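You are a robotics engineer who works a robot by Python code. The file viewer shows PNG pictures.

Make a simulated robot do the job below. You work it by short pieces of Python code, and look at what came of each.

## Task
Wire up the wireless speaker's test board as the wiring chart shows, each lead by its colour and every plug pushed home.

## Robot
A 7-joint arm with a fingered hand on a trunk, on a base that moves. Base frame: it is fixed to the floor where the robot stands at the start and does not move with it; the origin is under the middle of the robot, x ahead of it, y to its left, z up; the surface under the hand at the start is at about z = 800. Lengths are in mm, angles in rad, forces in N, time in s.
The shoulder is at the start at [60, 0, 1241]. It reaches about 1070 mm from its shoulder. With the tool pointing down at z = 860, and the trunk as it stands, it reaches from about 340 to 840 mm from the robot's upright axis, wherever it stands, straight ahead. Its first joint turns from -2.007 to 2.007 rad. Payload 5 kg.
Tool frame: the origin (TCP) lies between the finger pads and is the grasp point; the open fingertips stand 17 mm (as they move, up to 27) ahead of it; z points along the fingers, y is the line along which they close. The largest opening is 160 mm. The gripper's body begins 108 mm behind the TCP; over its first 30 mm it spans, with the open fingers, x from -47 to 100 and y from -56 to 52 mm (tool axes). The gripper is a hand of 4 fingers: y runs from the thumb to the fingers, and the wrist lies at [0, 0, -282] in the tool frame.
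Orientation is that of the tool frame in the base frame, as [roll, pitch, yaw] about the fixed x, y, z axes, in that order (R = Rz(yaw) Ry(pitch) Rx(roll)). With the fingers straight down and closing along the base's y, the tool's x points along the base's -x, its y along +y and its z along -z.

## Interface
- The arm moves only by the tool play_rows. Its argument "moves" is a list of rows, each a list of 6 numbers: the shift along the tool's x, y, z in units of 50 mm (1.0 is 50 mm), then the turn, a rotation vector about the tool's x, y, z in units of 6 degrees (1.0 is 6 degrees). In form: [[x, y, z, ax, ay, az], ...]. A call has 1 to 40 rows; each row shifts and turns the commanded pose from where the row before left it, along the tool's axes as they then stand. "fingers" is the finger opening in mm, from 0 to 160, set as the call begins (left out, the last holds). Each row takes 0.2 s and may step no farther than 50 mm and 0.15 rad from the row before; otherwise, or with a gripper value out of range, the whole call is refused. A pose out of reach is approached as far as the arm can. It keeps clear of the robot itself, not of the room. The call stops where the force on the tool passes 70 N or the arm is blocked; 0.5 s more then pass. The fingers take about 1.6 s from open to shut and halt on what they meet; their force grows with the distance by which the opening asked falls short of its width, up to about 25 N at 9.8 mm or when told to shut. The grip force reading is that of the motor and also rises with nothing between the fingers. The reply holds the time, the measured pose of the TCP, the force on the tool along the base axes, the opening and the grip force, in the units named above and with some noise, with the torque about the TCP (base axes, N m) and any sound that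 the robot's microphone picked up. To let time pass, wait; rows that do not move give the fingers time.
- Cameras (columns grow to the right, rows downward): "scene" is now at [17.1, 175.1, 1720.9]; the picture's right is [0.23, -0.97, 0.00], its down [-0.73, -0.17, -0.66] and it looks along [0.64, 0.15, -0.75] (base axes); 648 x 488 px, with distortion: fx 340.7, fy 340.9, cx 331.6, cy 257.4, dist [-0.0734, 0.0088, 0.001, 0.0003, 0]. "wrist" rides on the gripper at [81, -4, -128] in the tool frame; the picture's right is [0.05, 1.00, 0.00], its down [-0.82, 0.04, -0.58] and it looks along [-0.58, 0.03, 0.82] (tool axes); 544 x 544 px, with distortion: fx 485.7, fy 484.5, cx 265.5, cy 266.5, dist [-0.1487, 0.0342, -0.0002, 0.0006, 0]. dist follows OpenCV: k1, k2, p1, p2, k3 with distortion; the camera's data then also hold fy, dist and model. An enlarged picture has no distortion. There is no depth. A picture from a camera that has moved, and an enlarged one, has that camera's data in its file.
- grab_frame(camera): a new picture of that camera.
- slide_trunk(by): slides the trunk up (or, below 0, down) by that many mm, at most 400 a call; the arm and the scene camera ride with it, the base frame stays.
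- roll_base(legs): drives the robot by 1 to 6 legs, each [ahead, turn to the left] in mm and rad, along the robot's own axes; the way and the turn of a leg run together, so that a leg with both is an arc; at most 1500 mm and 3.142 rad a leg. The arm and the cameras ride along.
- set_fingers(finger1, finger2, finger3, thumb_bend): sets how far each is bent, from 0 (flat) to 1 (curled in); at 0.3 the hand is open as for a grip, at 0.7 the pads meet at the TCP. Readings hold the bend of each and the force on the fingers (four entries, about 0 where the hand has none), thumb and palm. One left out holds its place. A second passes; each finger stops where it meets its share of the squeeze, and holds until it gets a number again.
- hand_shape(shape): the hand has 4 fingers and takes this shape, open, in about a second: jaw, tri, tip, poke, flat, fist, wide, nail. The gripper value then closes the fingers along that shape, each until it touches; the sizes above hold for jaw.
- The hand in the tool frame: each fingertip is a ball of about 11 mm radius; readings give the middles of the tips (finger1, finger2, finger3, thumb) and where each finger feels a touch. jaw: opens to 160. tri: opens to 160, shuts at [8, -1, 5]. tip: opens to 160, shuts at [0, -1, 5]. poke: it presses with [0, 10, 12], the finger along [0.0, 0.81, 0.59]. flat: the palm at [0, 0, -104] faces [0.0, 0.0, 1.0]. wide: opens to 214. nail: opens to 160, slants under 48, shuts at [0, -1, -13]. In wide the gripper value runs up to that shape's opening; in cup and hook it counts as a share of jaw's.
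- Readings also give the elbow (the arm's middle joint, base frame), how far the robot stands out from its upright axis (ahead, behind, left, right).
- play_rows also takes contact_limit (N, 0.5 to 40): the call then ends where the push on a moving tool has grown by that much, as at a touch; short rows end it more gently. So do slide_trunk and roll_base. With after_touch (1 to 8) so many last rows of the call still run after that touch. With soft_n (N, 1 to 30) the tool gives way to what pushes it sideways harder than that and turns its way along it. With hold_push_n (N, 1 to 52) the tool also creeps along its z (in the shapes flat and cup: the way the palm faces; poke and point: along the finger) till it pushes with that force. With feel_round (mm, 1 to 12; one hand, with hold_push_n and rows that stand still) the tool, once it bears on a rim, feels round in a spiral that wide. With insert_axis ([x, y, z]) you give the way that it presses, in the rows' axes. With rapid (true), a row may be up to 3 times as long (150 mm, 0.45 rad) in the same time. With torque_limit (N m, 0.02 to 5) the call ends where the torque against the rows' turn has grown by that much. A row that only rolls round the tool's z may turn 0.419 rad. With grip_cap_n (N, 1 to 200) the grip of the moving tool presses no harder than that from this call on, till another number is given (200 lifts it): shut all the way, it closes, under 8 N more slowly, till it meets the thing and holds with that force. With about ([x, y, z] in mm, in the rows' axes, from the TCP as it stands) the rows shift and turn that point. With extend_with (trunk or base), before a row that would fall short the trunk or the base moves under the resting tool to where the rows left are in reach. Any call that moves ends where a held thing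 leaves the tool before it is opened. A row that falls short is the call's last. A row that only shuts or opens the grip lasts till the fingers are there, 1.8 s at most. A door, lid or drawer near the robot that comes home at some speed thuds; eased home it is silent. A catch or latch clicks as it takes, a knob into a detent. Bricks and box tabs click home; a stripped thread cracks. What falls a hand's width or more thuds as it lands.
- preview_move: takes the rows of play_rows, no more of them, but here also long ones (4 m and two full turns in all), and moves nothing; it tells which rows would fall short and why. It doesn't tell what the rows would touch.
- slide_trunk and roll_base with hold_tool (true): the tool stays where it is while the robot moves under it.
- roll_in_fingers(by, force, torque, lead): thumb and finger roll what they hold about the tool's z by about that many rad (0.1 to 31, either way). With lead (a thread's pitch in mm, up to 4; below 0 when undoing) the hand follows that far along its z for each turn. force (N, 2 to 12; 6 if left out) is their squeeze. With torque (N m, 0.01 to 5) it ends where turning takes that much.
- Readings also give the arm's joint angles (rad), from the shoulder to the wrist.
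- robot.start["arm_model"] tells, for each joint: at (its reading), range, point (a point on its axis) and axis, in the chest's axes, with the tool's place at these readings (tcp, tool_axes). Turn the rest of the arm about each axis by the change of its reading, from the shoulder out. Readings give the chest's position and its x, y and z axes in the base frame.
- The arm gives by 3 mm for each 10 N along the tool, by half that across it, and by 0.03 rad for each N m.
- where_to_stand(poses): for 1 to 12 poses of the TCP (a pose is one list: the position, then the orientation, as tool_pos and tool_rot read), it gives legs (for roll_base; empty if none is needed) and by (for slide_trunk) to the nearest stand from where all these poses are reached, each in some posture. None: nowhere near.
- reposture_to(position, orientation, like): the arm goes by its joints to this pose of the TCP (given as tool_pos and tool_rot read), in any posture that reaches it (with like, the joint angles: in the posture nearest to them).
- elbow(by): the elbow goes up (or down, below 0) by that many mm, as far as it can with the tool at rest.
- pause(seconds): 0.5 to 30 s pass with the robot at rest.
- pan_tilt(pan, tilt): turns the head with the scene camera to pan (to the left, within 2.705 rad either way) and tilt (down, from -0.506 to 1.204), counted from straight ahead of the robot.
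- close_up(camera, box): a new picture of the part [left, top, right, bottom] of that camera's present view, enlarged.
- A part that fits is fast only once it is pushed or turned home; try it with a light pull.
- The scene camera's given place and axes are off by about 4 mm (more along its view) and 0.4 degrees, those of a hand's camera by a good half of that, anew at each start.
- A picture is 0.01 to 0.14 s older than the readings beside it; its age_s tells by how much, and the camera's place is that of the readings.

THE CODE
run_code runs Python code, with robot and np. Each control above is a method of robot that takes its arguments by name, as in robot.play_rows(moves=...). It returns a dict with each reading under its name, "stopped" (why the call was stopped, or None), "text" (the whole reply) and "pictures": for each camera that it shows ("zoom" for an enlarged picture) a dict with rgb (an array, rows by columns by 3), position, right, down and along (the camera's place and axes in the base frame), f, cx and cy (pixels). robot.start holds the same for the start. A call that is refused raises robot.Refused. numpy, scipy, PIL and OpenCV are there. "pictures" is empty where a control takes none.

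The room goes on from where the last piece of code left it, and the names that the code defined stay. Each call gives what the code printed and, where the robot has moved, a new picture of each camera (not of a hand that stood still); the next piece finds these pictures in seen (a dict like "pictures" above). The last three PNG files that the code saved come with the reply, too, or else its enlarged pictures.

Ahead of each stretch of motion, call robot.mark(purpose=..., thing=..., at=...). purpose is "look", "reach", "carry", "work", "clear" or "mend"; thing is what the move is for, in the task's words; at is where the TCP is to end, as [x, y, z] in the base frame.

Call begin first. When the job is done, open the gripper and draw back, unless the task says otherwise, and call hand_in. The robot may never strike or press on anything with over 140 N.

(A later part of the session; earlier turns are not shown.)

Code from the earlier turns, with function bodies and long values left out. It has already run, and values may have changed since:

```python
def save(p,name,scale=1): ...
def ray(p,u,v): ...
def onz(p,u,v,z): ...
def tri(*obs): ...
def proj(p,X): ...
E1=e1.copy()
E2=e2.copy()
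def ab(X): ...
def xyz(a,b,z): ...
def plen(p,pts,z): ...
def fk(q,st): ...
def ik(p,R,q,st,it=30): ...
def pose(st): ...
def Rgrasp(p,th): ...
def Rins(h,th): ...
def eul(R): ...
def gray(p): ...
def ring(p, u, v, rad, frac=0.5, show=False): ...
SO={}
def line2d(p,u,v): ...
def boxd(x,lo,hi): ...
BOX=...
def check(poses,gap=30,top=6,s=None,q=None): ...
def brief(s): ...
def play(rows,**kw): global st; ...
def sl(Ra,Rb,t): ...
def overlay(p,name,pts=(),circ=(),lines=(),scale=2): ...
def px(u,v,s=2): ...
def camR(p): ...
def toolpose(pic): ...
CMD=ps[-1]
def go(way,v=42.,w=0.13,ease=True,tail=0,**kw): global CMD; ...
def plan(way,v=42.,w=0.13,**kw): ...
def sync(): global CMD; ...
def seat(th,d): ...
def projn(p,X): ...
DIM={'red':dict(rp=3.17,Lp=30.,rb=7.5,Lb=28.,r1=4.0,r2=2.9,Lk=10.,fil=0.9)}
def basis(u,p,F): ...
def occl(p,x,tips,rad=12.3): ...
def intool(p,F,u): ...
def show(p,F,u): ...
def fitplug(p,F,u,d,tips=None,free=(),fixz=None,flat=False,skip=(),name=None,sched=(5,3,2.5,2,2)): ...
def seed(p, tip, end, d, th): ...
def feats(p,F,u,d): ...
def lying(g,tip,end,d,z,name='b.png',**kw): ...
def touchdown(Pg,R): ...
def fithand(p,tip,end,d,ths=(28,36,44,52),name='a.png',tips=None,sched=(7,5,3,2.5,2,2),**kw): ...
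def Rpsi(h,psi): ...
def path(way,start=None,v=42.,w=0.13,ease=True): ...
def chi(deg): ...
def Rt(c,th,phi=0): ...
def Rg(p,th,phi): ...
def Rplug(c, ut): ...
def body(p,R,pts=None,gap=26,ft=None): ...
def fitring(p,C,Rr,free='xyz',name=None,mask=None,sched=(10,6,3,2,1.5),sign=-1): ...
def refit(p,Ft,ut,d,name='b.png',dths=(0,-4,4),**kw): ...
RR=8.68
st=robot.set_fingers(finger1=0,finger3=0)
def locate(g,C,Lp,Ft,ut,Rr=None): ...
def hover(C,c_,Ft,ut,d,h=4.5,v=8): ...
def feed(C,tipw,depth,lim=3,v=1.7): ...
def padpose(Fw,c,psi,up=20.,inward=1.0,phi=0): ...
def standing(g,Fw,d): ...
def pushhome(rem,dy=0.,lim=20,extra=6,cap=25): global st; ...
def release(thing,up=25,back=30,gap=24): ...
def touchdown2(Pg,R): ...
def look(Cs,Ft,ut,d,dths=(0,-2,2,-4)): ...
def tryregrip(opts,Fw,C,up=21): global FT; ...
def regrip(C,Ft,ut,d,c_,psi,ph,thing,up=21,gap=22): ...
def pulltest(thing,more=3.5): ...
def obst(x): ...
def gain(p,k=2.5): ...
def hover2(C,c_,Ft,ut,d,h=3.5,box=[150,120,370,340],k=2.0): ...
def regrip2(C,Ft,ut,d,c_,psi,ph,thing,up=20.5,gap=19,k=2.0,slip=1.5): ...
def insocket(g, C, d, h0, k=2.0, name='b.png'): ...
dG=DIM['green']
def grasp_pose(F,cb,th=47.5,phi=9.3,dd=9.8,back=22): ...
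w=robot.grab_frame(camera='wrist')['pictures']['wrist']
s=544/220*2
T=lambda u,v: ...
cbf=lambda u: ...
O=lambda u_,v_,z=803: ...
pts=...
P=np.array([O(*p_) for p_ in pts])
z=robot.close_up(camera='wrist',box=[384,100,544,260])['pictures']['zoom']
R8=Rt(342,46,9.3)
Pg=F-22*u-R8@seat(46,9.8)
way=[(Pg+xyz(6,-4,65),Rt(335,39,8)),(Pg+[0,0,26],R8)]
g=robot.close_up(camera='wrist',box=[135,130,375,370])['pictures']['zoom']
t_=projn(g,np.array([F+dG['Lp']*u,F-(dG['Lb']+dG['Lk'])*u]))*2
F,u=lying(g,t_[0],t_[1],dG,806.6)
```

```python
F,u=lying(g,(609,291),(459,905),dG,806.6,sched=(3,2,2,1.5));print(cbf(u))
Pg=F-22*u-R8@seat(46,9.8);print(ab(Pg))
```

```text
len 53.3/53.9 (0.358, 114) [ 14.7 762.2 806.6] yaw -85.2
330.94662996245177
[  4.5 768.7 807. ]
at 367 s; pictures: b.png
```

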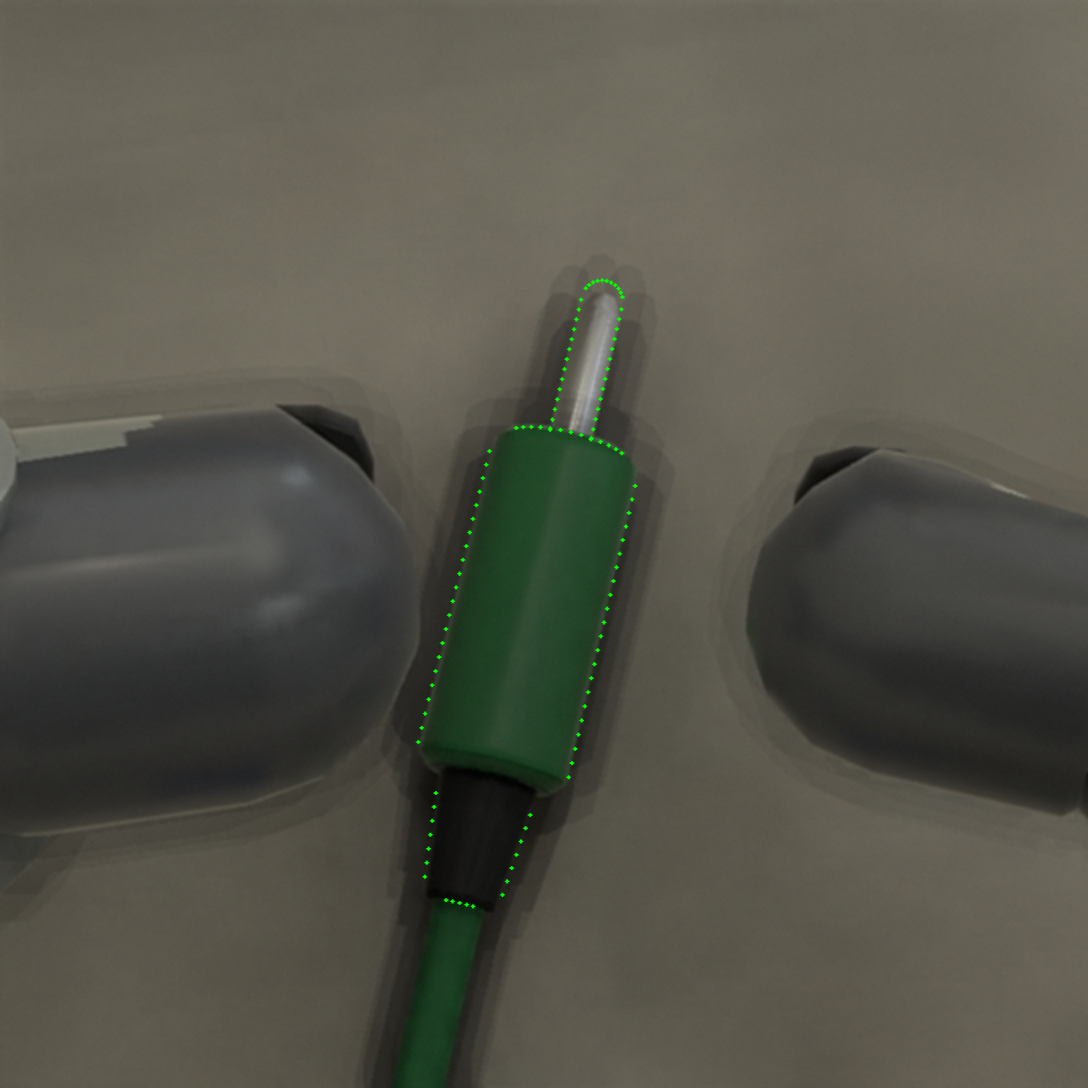

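```python
touchdown(Pg,R8)
g0=robot.close_up(camera='wrist',box=[135,130,375,370])['pictures']['zoom'];save(g0,'a.png',1)
if st['stopped'] and abs(CMD[0][2]-Pg[2])<4:
    play([[0]*6],fingers=0,grip_cap_n=6)
g=robot.close_up(camera='wrist',box=[135,130,375,370])['pictures']['zoom'];save(g,'b.png',2)
```

```text
t 367.7 stop None abz [  4.2 769.  811.6] F [0.4, 0.3, 0.5] M [0.01, 0.01, 0.02] gap 20.1 grip 0.2 ff [0.0, 0.1, 0.0, 0.1, 0.0, 0.0]
  tips [[30.1, 122.6, -12.4], [0.3, 21.4, -10.9], [-30.7, 126.0, -14.7], [-0.1, -23.2, -12.8]] q [-0.759, 1.571, -0.288, 1.038, -0.559, 1.468, -2.721] elbow [-115.6  618.1 1310.7]
  >> joints allow a turn about the tool's z of: [2.618, -0.349]
t 369.1 stop stopped in row 4: the force on the tool changed by as much as was asked; the commanded pose now lies on the row's line, as far along as the tool got abz [  5.6 767.1 807.9] F [-0.9, -0.3, 1.3] M [-0.01, -0.05, -0.03] gap 20.4 grip 0.1 ff [0.0, 0.1, 0.0, 0.0, 1.0, 0.0]
  tips [[30.1, 122.6, -12.4], [0.3, 21.4, -10.9], [-30.7, 126.0, -14.7], [0.3, -23.2, -14.5]] q [-0.756, 1.581, -0.286, 1.028, -0.56, 1.466, -2.719] elbow [-115.3  620.5 1306.7]
  >> touch: [-, -, -, [-7.6, -23.5, -2.3]]
  >> joints allow a turn about the tool's z of: [2.793, -0.349]
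  >> stopped in row 4: the force on the tool changed by as much as was asked; the commanded pose now lies on the row's line, as far along as the tool got
[  4.3 767.4 807.8] [  4.5 768.7 807. ]
t 370.4 stop None abz [  6.  766.5 807.9] F [-0.6, 0.3, 0.2] M [0.01, -0.01, -0.03] gap 2.8 grip 6.4 ff [0.0, 4.6, 0.0, 0.0, 4.9, 0.0]
  tips [[29.9, 120.1, -9.6], [-0.3, 10.6, -10.5], [-30.0, 120.2, -11.3], [0.0, -15.9, -14.0]] q [-0.757, 1.58, -0.286, 1.031, -0.559, 1.464, -2.717] elbow [-115.   619.7 1310.1]
  >> mean force: [-0.14, 0.08, 0.3]
  >> touch: [-, [-3.7, 3.7, -2.2], -, [-3.2, -7.3, -3.3]]
  >> joints allow a turn about the tool's z of: [2.793, -0.349]
at 370 s; pictures: scene, wrist, a.png, b.png
```

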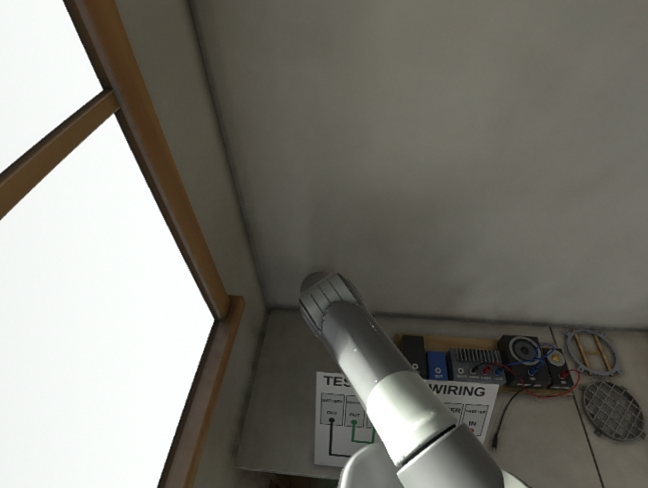

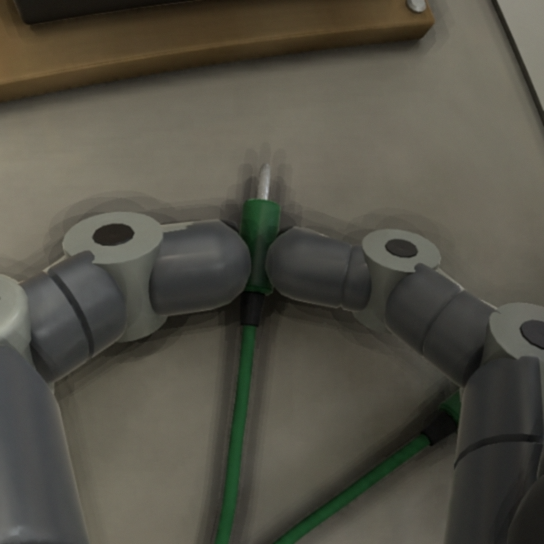

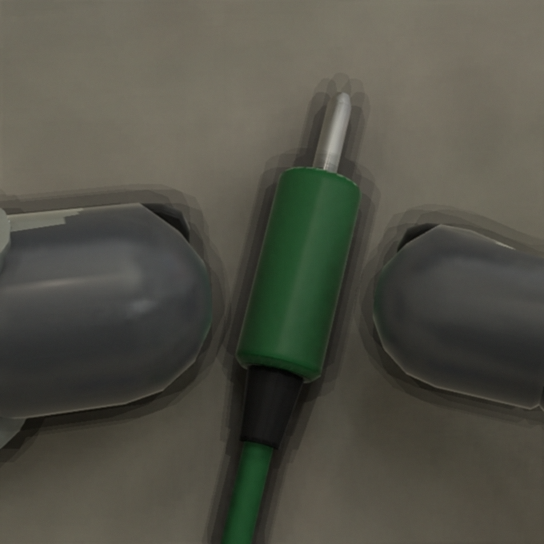

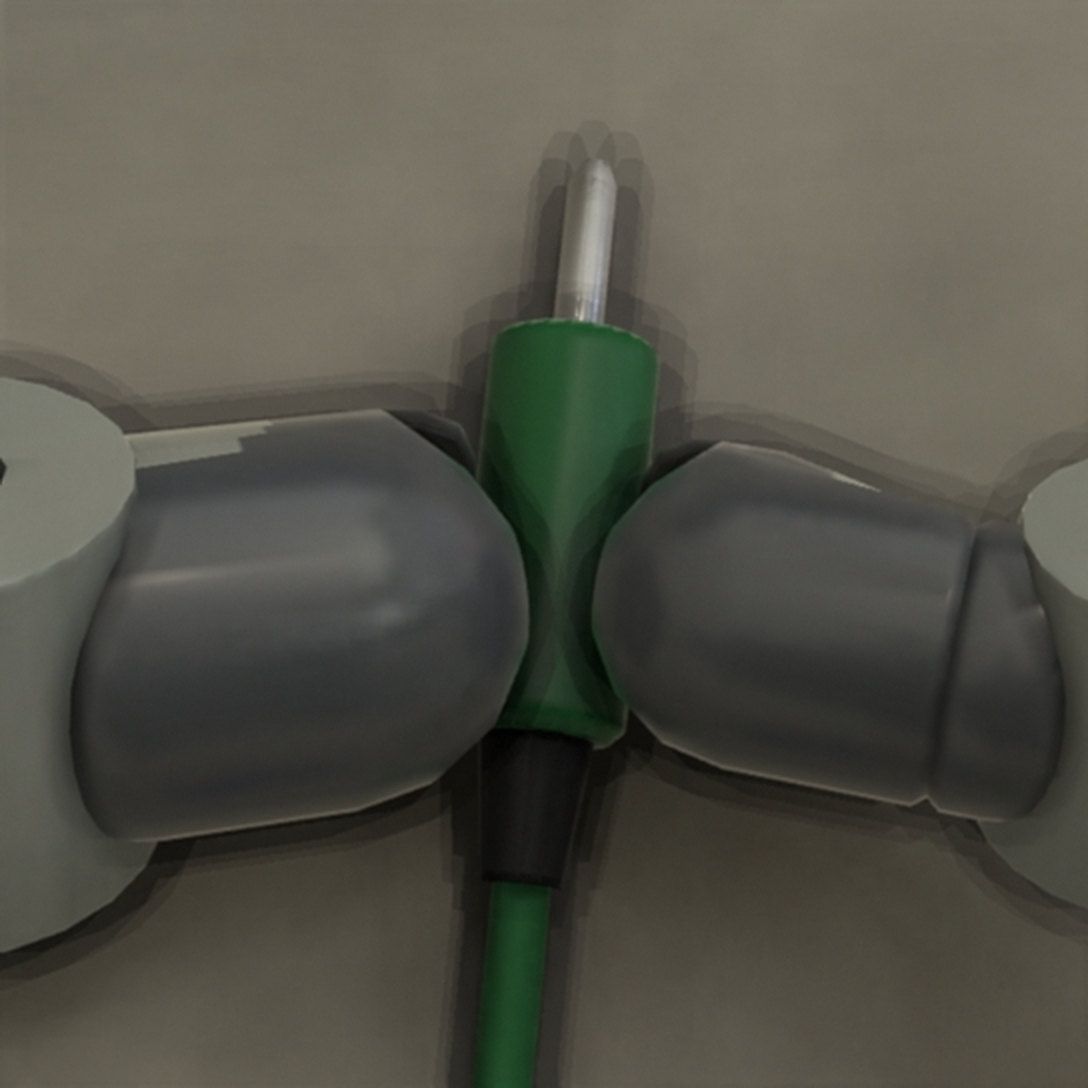

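```python
sync();P0=CMD[0].copy()
way=[(P0+xyz(1,-1,14),R8),(P0+xyz(14,-8,50),Rt(336,39,8))]
plan(way,gap=4,top=4)
robot.mark(purpose='carry',thing='green lead, first plug to AMP INPUT',at=(SO['INPUT']+[0,0,25]).tolist())
go(way,v=14,w=0.1,fingers=0,grip_cap_n=16)
g=robot.close_up(camera='wrist',box=[135,130,375,370])['pictures']['zoom'];save(g,'b.png',2)
```

```text
3 rows; ikerr 0.0001 q [-0.71, 1.36, -0.26, 1.31, -0.46, 1.29, -2.63] elbow [ -98.2  627.7 1393.8]
   [((19.3, 0), ('f3n', 'strutL')), ((19.8, 0), ('thm', 'table')), ((20.3, 1), ('fore', 'back')), ((20.7, 0), ('f3', 'gR'))]
t 372.1 stop None abz [ 19.  759.8 857.6] F [0.0, -0.1, 0.0] M [-0.01, -0.01, 0.02] gap 1.0 grip 16.3 ff [0.0, 13.2, 0.0, 0.0, 13.3, 0.0]
  tips [[30.6, 96.8, 3.9], [-0.3, 10.6, -10.5], [-29.3, 95.1, 3.7], [0.0, -16.4, -12.5]] q [-0.703, 1.358, -0.258, 1.311, -0.466, 1.278, -2.62] elbow [ -98.9  627.2 1395.4]
  >> touch: [-, [-4.3, 3.4, -1.0], -, [-3.9, -7.9, -2.1]]
  >> joints allow a turn about the tool's z of: [3.84, -0.524]
at 372 s; pictures: scene, wrist, b.png
```

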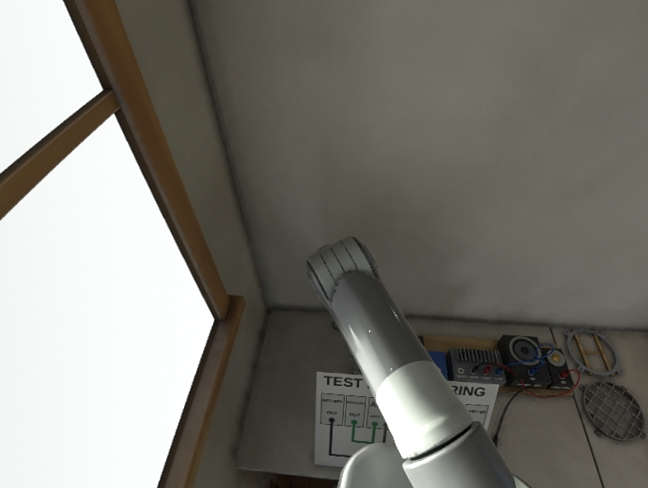

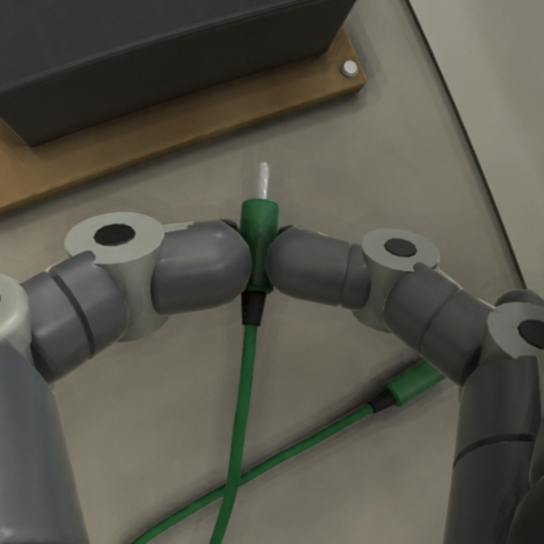

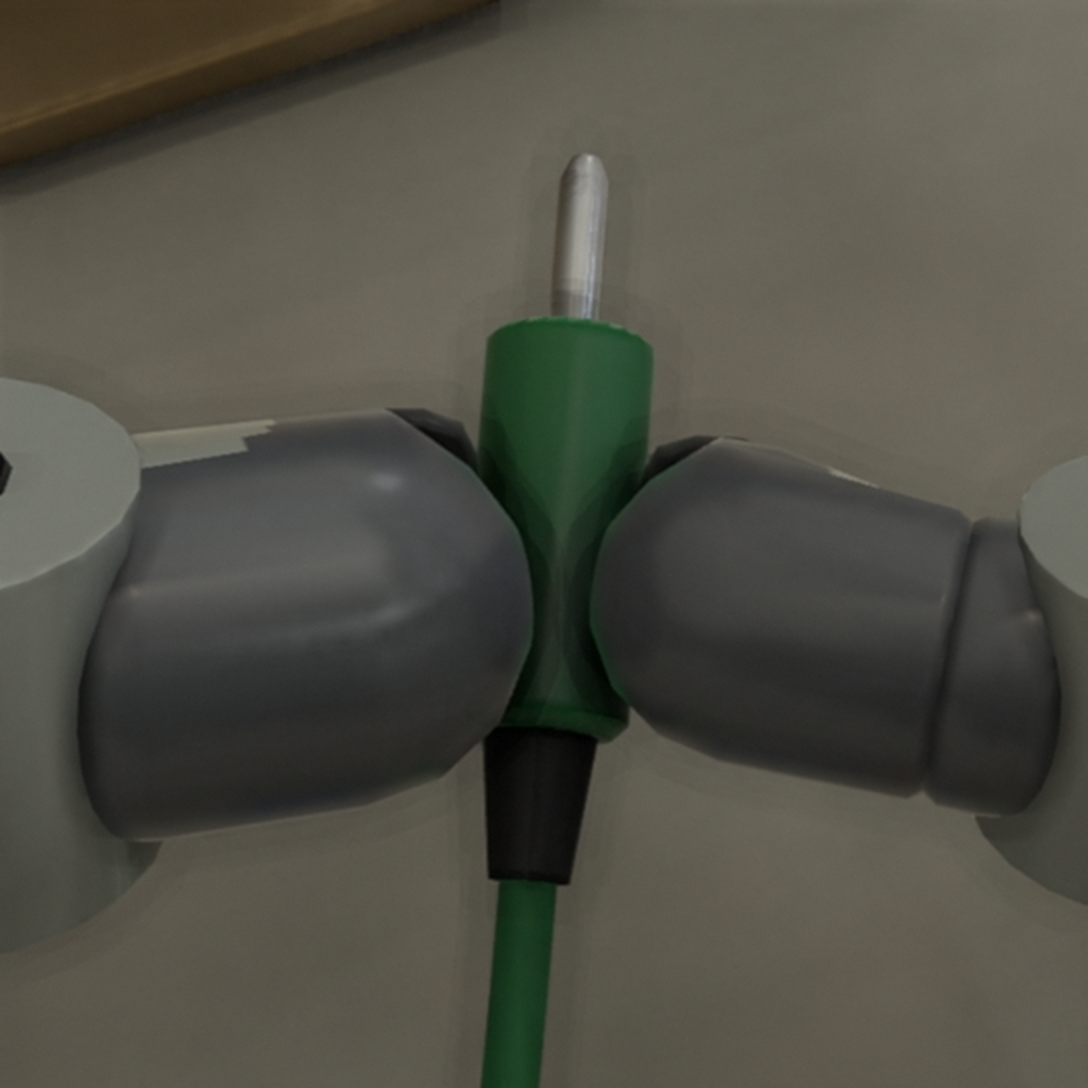

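```python
Ft,ut=fithand(g,(586,153),(528,883),dG,ths=(40,44,48,52))
print(Ft,ut)
del BOX['gR']
FT=(96,4)
RT=Rplug(166,ut);Ph=SO['INPUT']-RT@Ft+[0,0,dG['Lp']+16];print(ab(Ph))
way=[(xyz(55,752,900),Rt(300,17,3)),(xyz(150,742,915),Rt(228,-15,0)),(Ph+xyz(-18,2,10),sl(Rt(228,-15,0),RT,0.85)),(Ph,RT)]
q=plan(way,gap=4,top=8)
check([(Ph-[0,0,16+8],RT)],q=q,gap=4,top=8)
```

```text
40 (0.392, 81)  tool F [6.43, -2.22, 11.49] theta 46.6 yaw 2.2 | world [ 30.5 754.4 851.7] u [ 88.6 -44.7 -12.4]
44 (0.474, 75)  tool F [8.38, -2.32, 8.38] theta 52.2 yaw 2.5 | world [ 30.3 755.1 855.3] u [ 86.2 -45.8 -21.9]
48 (0.479, 76)  tool F [8.38, -2.32, 8.38] theta 52.2 yaw 2.5 | world [ 30.3 755.1 855.3] u [ 86.2 -45.8 -21.9]
52 (0.472, 75)  tool F [8.41, -2.32, 8.33] theta 52.3 yaw 2.5 | world [ 30.3 755.1 855.4] u [ 86.1 -45.8 -22. ]
[ 6.4 -2.2 11.5] [0.7 0.  0.7]
[254.1 724.  897.4]
27 rows; ikerr 0.0001 q [-1.12, 1.74, -1.1, 1.81, 0.78, 0.98, -0.49] elbow [-195.5  535.2 1267.9]
   [((11.3, 26), ('f1', 'fins')), ((15.1, 26), ('f1', 'amp')), ((16.6, 1), ('fore', 'back')), ((18.8, 22), ('f1', 'bat')), ((27.2, 26), ('f2', 'blackP')), ((30.7, 24), ('f1', 'rec')), ((31.9, 26), ('f2', 'fins')), ((33.6, 26), ('th', 'blackP'))]
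1 rows; ikerr 0.0 q [-1.12, 1.78, -1.08, 1.77, 0.8, 0.97, -0.46] elbow [-190.4  535.3 1251.8]
   [((10.9, 0), ('f1', 'amp')), ((10.9, 0), ('f1', 'fins')), ((11.6, 0), ('f2', 'fins')), ((12.6, 0), ('f2m', 'fins')), ((14.0, 0), ('f3', 'fins')), ((14.6, 0), ('f2', 'amp')), ((15.2, 0), ('f1', 'board')), ((17.0, 0), ('th', 'amp'))]
at 372 s; pictures: a.png
```

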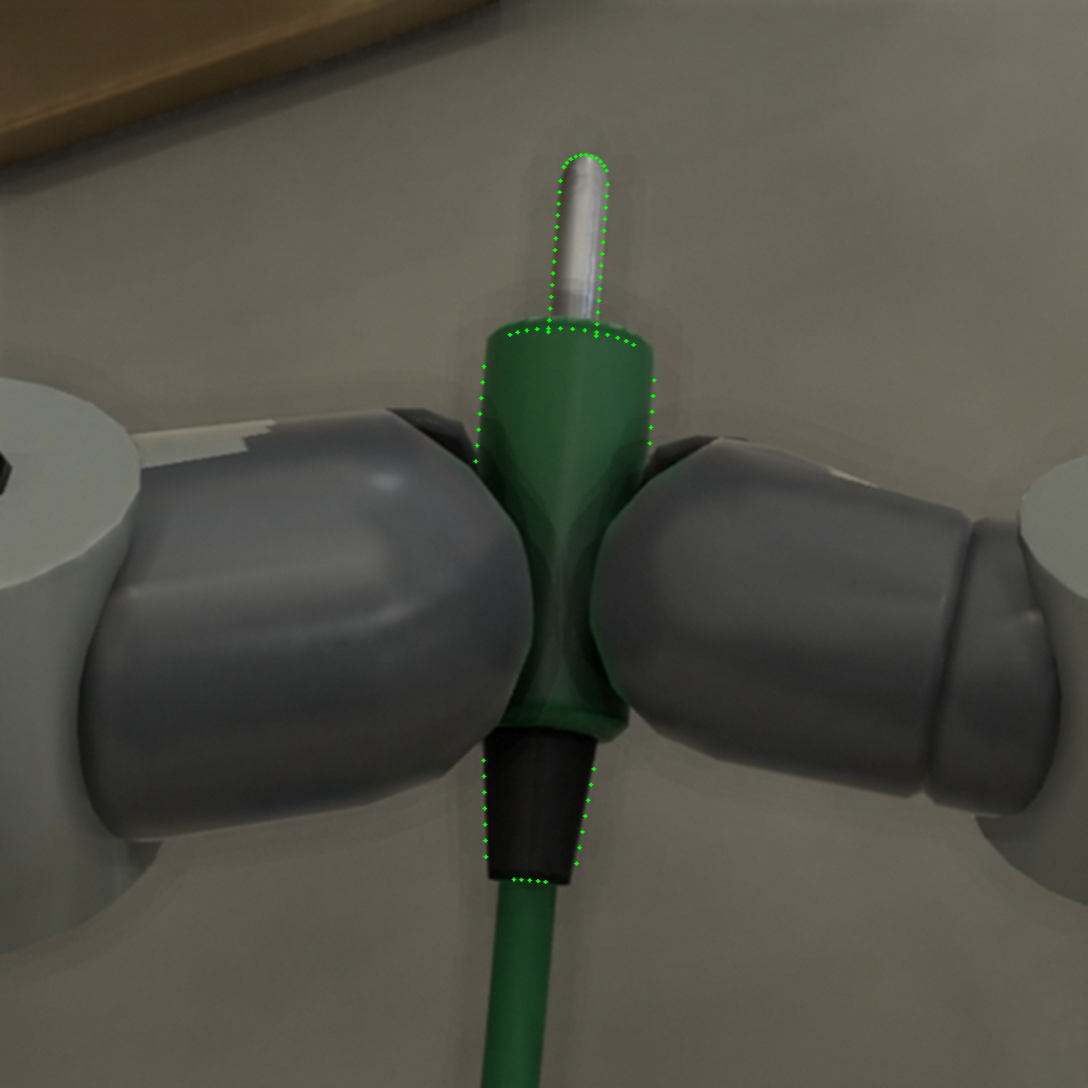

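```python
save(g0,'a.png',2)
```

```text
at 372 s; pictures: a.png
```

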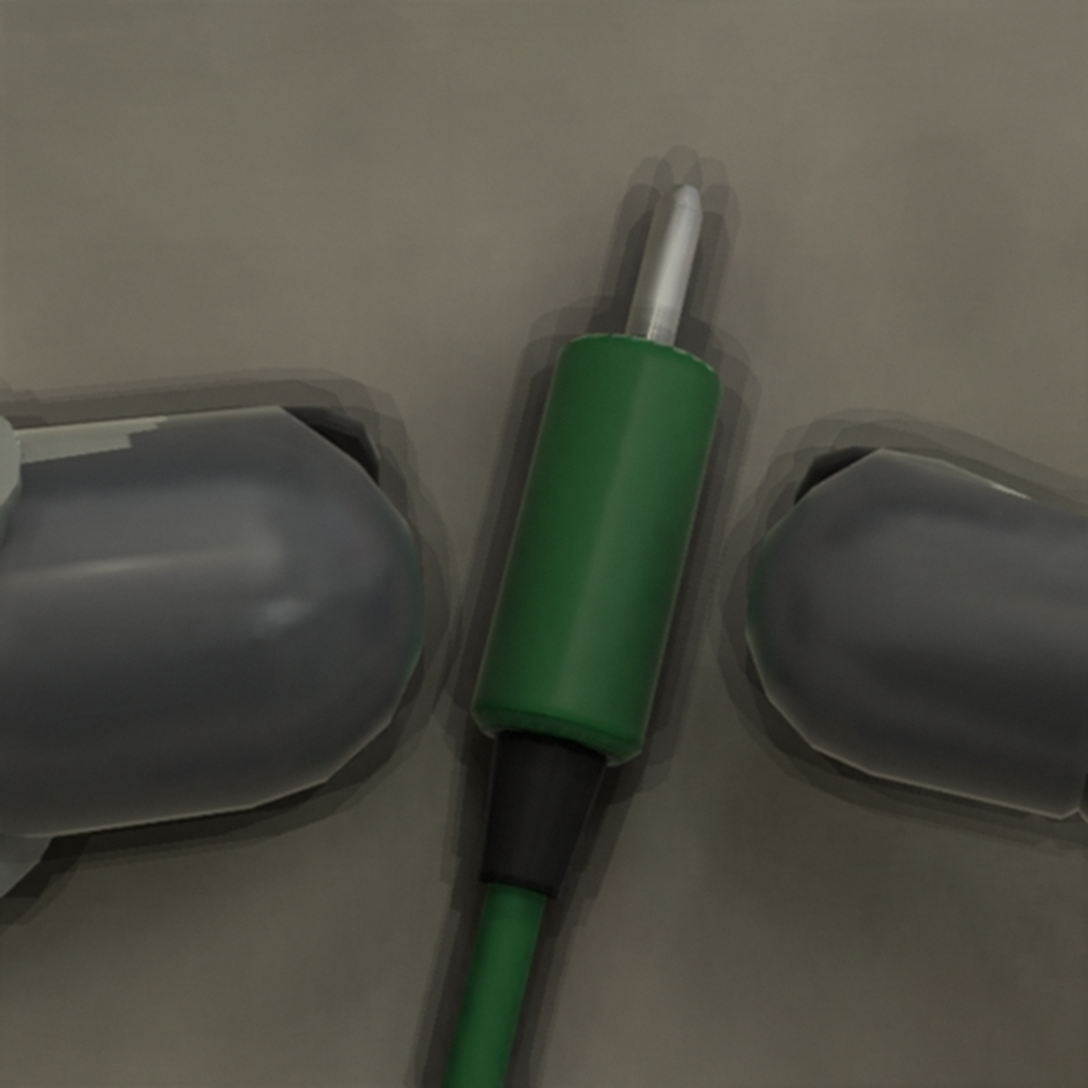

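```python
d0=dict(DIM['black']);d0.update(rp=1.75,Lp=14.3)
for zz in (806.5,):
    Fq,uq=lying(g0,(688,183),(519,889),d0,zz,sched=(2,1.5))
    Fq,uq,dq,er=fitplug(g0,Fq,uq,d0,fixz=zz,flat=True,free=('Lp','rb','Lb','Lk','r1','r2'),sched=(2,1.5,1.5,1.2),name='b.png');print(er,ab(Fq),{k:round(v,2) for k,v in dq.items()})
for dd in (d0,dq):
    Ft,ut=fithand(g,(586,153),(528,883),dd,ths=(40,44,48,52),sched=(4,3,2,2,1.5))
```

```text
len 53.3/53.2 (0.342, 115) [ 14.3 760.7 806.5] yaw -85.0
(0.19, 115) [ 14.3 760.7 806.5] {'rp': 1.75, 'Lp': 14.22, 'rb': 6.01, 'Lb': 28.64, 'r1': 3.9, 'r2': 2.9, 'Lk': 10.19, 'fil': 0.8}
40 (0.238, 84)  tool F [8.24, -2.23, 9.72] theta 47.7 yaw 2.2 | world [ 30.9 754.6 854.2] u [ 88.2 -44.9 -14.4]
44 (0.234, 84)  tool F [8.24, -2.23, 9.72] theta 47.7 yaw 2.2 | world [ 30.9 754.6 854.2] u [ 88.2 -44.9 -14.4]
48 (0.234, 84)  tool F [8.24, -2.23, 9.73] theta 47.6 yaw 2.2 | world [ 30.9 754.6 854.2] u [ 88.2 -44.9 -14.2]
52 (0.239, 84)  tool F [8.24, -2.23, 9.73] theta 47.6 yaw 2.2 | world [ 30.9 754.5 854.2] u [ 88.2 -44.9 -14.2]
40 (0.226, 85)  tool F [8.18, -2.23, 9.93] theta 46.5 yaw 2.2 | world [ 31.  754.5 854. ] u [ 88.6 -44.8 -12.2]
44 (0.223, 85)  tool F [8.18, -2.23, 9.93] theta 46.5 yaw 2.2 | world [ 31.  754.5 854. ] u [ 88.6 -44.8 -12.3]
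48 (0.217, 85)  tool F [8.17, -2.23, 9.94] theta 46.6 yaw 2.2 | world [ 31.  754.5 854. ] u [ 88.5 -44.8 -12.4]
52 (0.222, 85)  tool F [8.18, -2.23, 9.93] theta 46.5 yaw 2.2 | world [ 31.  754.5 854. ] u [ 88.6 -44.8 -12.3]
at 372 s; pictures: b.png, a.png
```

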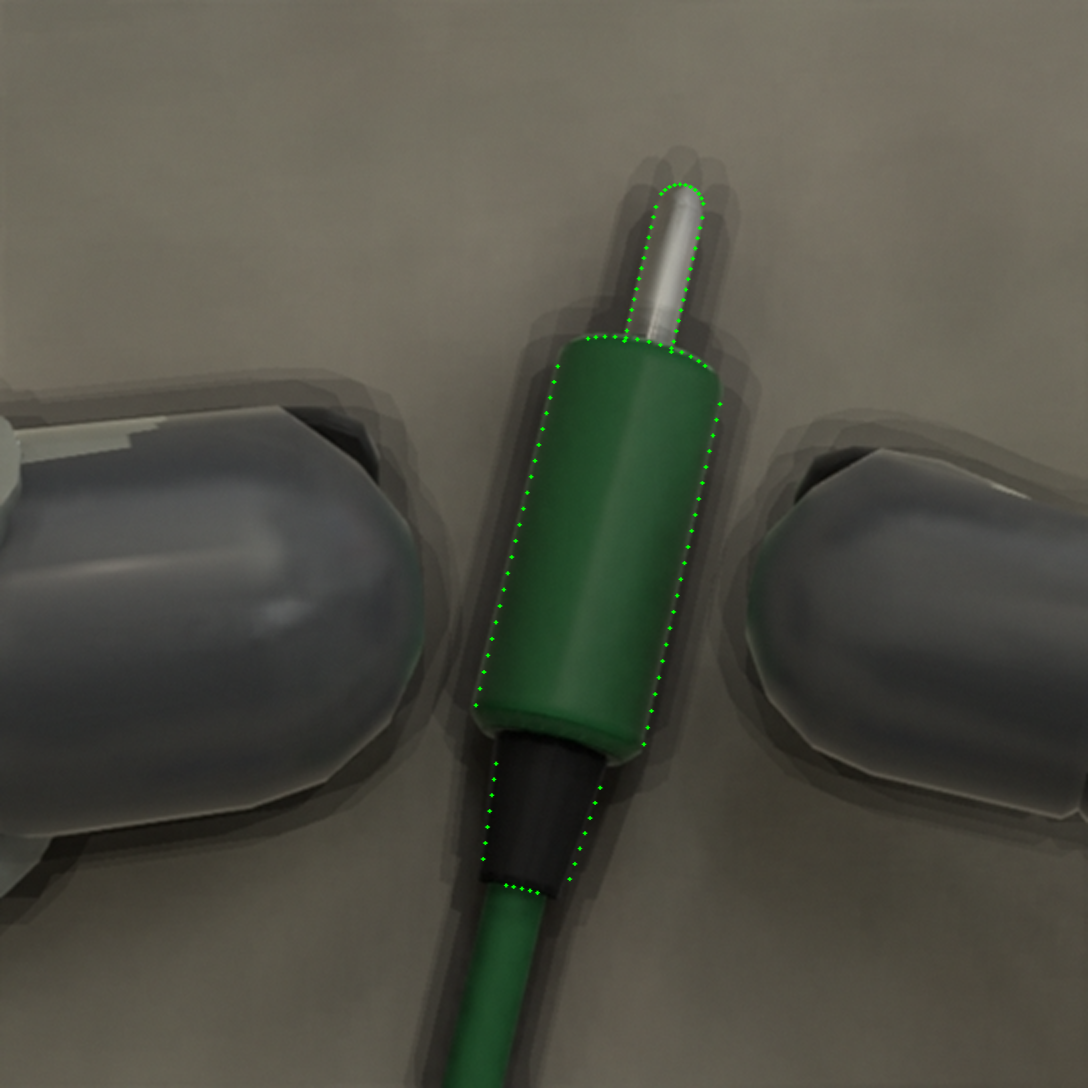

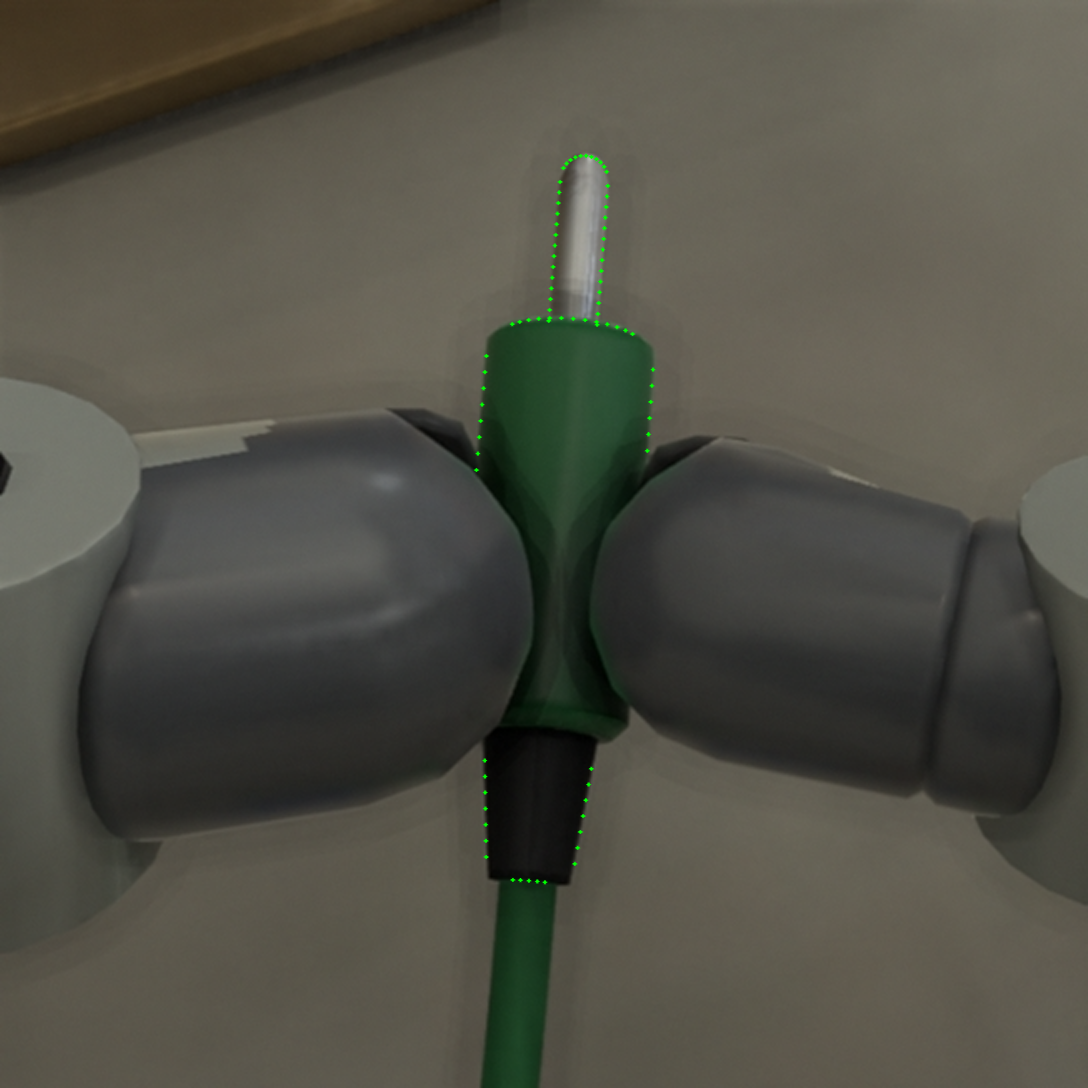

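```python
DIM['green']=dG=dq
RT=Rplug(166,ut);Ph=SO['INPUT']-RT@Ft+[0,0,dG['Lp']+16]
way=[(xyz(60,745,903),Rt(298,16,3)),(xyz(165,735,920),Rt(222,-19,0))]
q=plan(way,gap=4,top=4)
go(way,v=30,w=0.11)
g=robot.close_up(camera='wrist',box=[135,130,375,370])['pictures']['zoom']
Ft,ut=refit(g,Ft,ut,dG)
z=robot.close_up(camera='scene',box=[310,290,490,400])['pictures']['zoom'];save(z,'a.png',1.5)
```

```text
19 rows; ikerr 0.0 q [-0.26, 0.85, -0.11, 2.24, 0.9, -0.27, -1.45] elbow [  66.5  611.3 1575.4]
   [((18.0, 1), ('fore', 'back')), ((27.8, 13), ('cam', 'chart')), ((32.9, 2), ('thm', 'bat')), ((37.5, 18), ('f1', 'bat'))]
t 376.9 stop None abz [166.7 736.1 918.9] F [-0.1, 0.3, -1.2] M [-0.05, -0.02, -0.01] gap 0.9 grip 15.9 ff [0.0, 13.6, 0.0, 0.1, 13.6, 0.0]
  tips [[30.0, 95.5, 4.5], [-0.3, 10.6, -10.5], [-29.3, 95.1, 3.7], [0.0, -16.4, -12.5]] q [-0.264, 0.855, -0.119, 2.234, 0.895, -0.265, -1.45] elbow [  64.3  614.5 1574.7]
  >> touch: [-, [-3.6, 3.6, -1.2], -, [-4.0, -8.3, -1.5]]
  >> joints allow a turn about the tool's z of: [4.887, -4.538]
0 (0.291, 85)  tool F [8.52, -2.25, 9.72] theta 45.2 yaw 1.9 | world [162.4 731.2 907.4] u [-34.1 -26.9 -90.1]
-4 (0.293, 85)  tool F [8.51, -2.25, 9.73] theta 45.2 yaw 1.9 | world [162.4 731.2 907.4] u [-34.1 -26.9 -90.1]
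4 (0.292, 85)  tool F [8.51, -2.25, 9.72] theta 45.2 yaw 1.9 | world [162.4 731.2 907.4] u [-34.1 -26.8 -90.1]
at 377 s; pictures: scene, wrist, b.png, a.png
```

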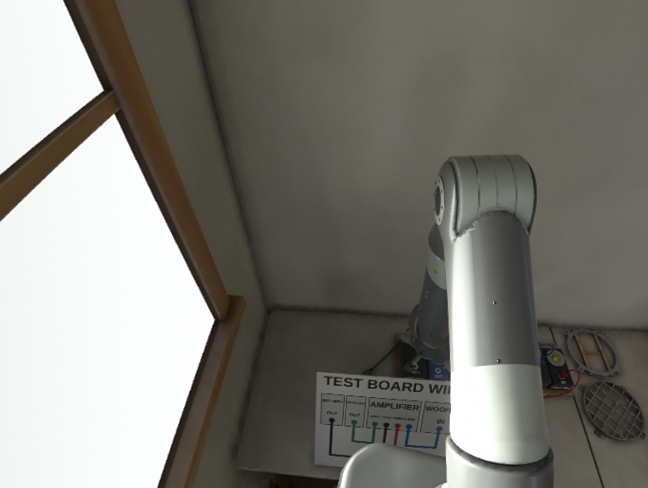

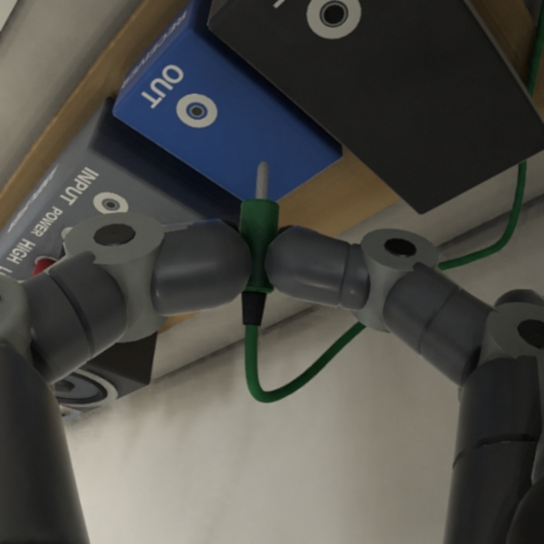

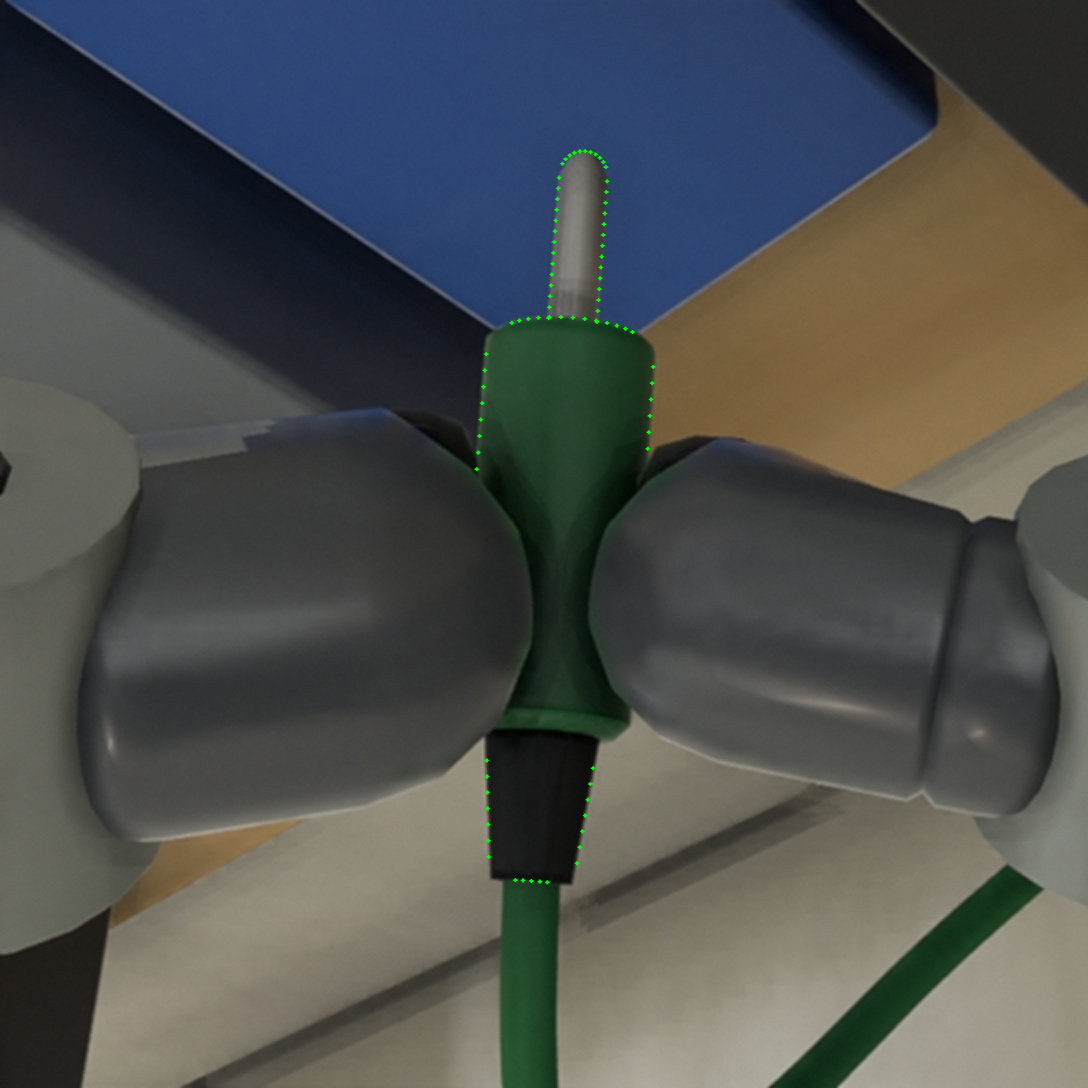

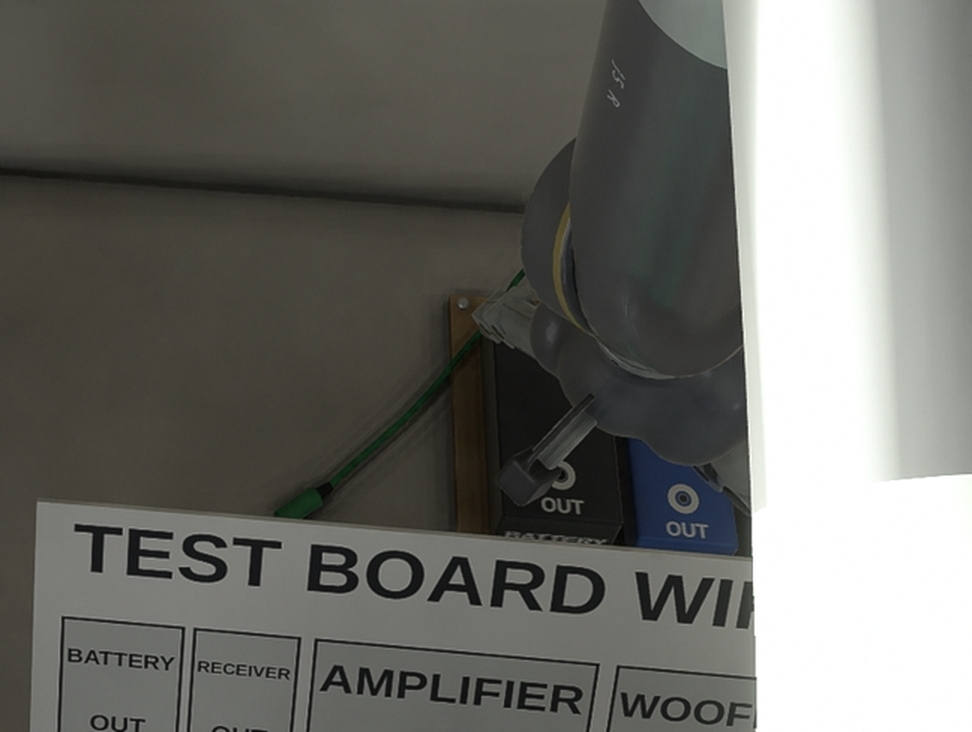

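```python
w=seen['wrist']
for nm,(cx_,cy_),zz in (('RECEIVER',(197,110),841),('BATTERY',(334,14),858)):
    gq=robot.close_up(camera='wrist',box=[cx_-55,max(cy_-55,0),cx_+55,max(cy_-55,0)+110])['pictures']['zoom']
    C0=onz(w,cx_,cy_,zz);Cq,_,e=fitring(gq,C0,RR,sched=(20,10,6,3,2,1.5));print(nm,ab(C0),ab(Cq),e)
    if e[0]<0.8: SO[nm]=Cq
th_=np.degrees(np.arctan2(ut[2],ut[0]))
RT=Rplug(166,ut);Ph=SO['INPUT']-RT@Ft+[0,0,dG['Lp']+16]
way=[(Ph+xyz(-22,2,14),sl(CMD[1],RT,0.8)),(Ph,RT)]
q=plan(way,gap=4,top=5)
```

```text
RECEIVER [192.1 720.  841. ] [192.  720.  841.8] (0.21, 120)
BATTERY [118.8 720.  858. ] [118.3 719.1 860. ] (0.28, 84)
10 rows; ikerr 0.0001 q [-1.13, 1.76, -1.1, 1.8, 0.76, 0.98, -0.46] elbow [-196.2  531.8 1260.9]
   [((10.4, 9), ('f1', 'fins')), ((14.0, 9), ('f1', 'amp')), ((21.2, 4), ('f1', 'bat')), ((25.0, 9), ('f2', 'blackP')), ((31.0, 9), ('f2', 'fins'))]
at 377 s; pictures: 625_zoom.png, 626_zoom.png
```

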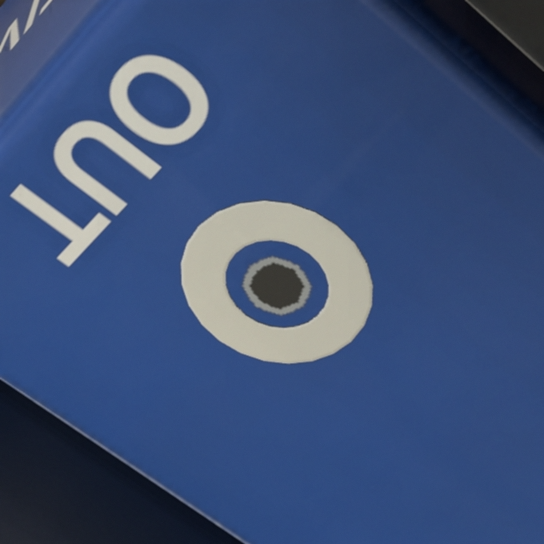

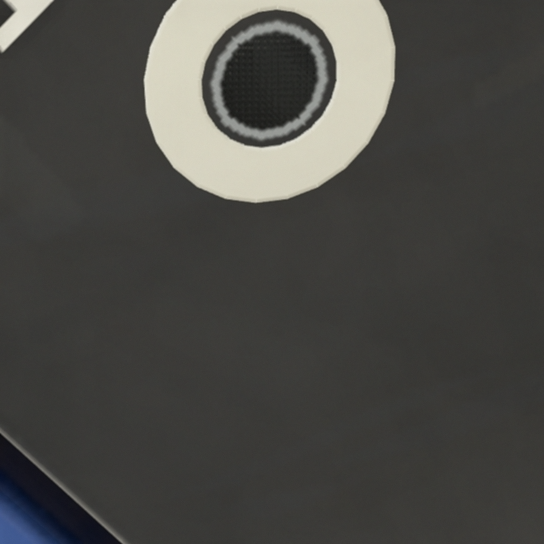

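```python
go(way,v=24,w=0.1,tail=1)
g=robot.close_up(camera='wrist',box=[140,90,400,350])['pictures']['zoom']
Ft,ut=refit(g,Ft,ut,dG)
C,tipw=locate(g,SO['INPUT'],dG['Lp'],Ft,ut)
```

```text
t 380.0 stop None abz [256.2 724.9 895.1] F [0.0, -0.4, 0.1] M [-0.01, 0.0, 0.02] gap 0.9 grip 16.1 ff [0.0, 13.8, 0.0, 0.0, 13.7, 0.1]
  tips [[30.0, 95.5, 4.5], [-0.3, 10.6, -10.5], [-29.3, 95.1, 3.7], [0.0, -16.4, -12.5]] q [-0.417, 1.161, -0.23, 1.81, 2.548, -0.826, -1.791] elbow [   6.8  650.8 1467.8]
  >> touch: [-, [-4.3, 4.2, -0.8], -, [-4.2, -7.8, -0.6]]
  >> joints allow a turn about the tool's z of: [5.061, -1.745]
0 (0.5, 84)  tool F [8.66, -2.32, 9.64] theta 43.5 yaw 1.7 | world [256.7 721.9 882.9] u [ -3.1   0.9 -99.9]
-4 (0.512, 84)  tool F [8.65, -2.32, 9.65] theta 43.5 yaw 1.7 | world [256.7 721.9 882.9] u [  -3.     0.9 -100. ]
4 (0.507, 84)  tool F [8.65, -2.32, 9.65] theta 43.5 yaw 1.7 | world [256.7 721.9 882.9] u [ -3.1   0.9 -99.9]
ring [258.1 720.5 852.5] (0.13, 120) tip [256.2 722.  868.7] diff [  1.9  -1.6 -16.2] axis [ -3.1   0.9 -99.9]
at 380 s; pictures: scene, wrist, b.png
```

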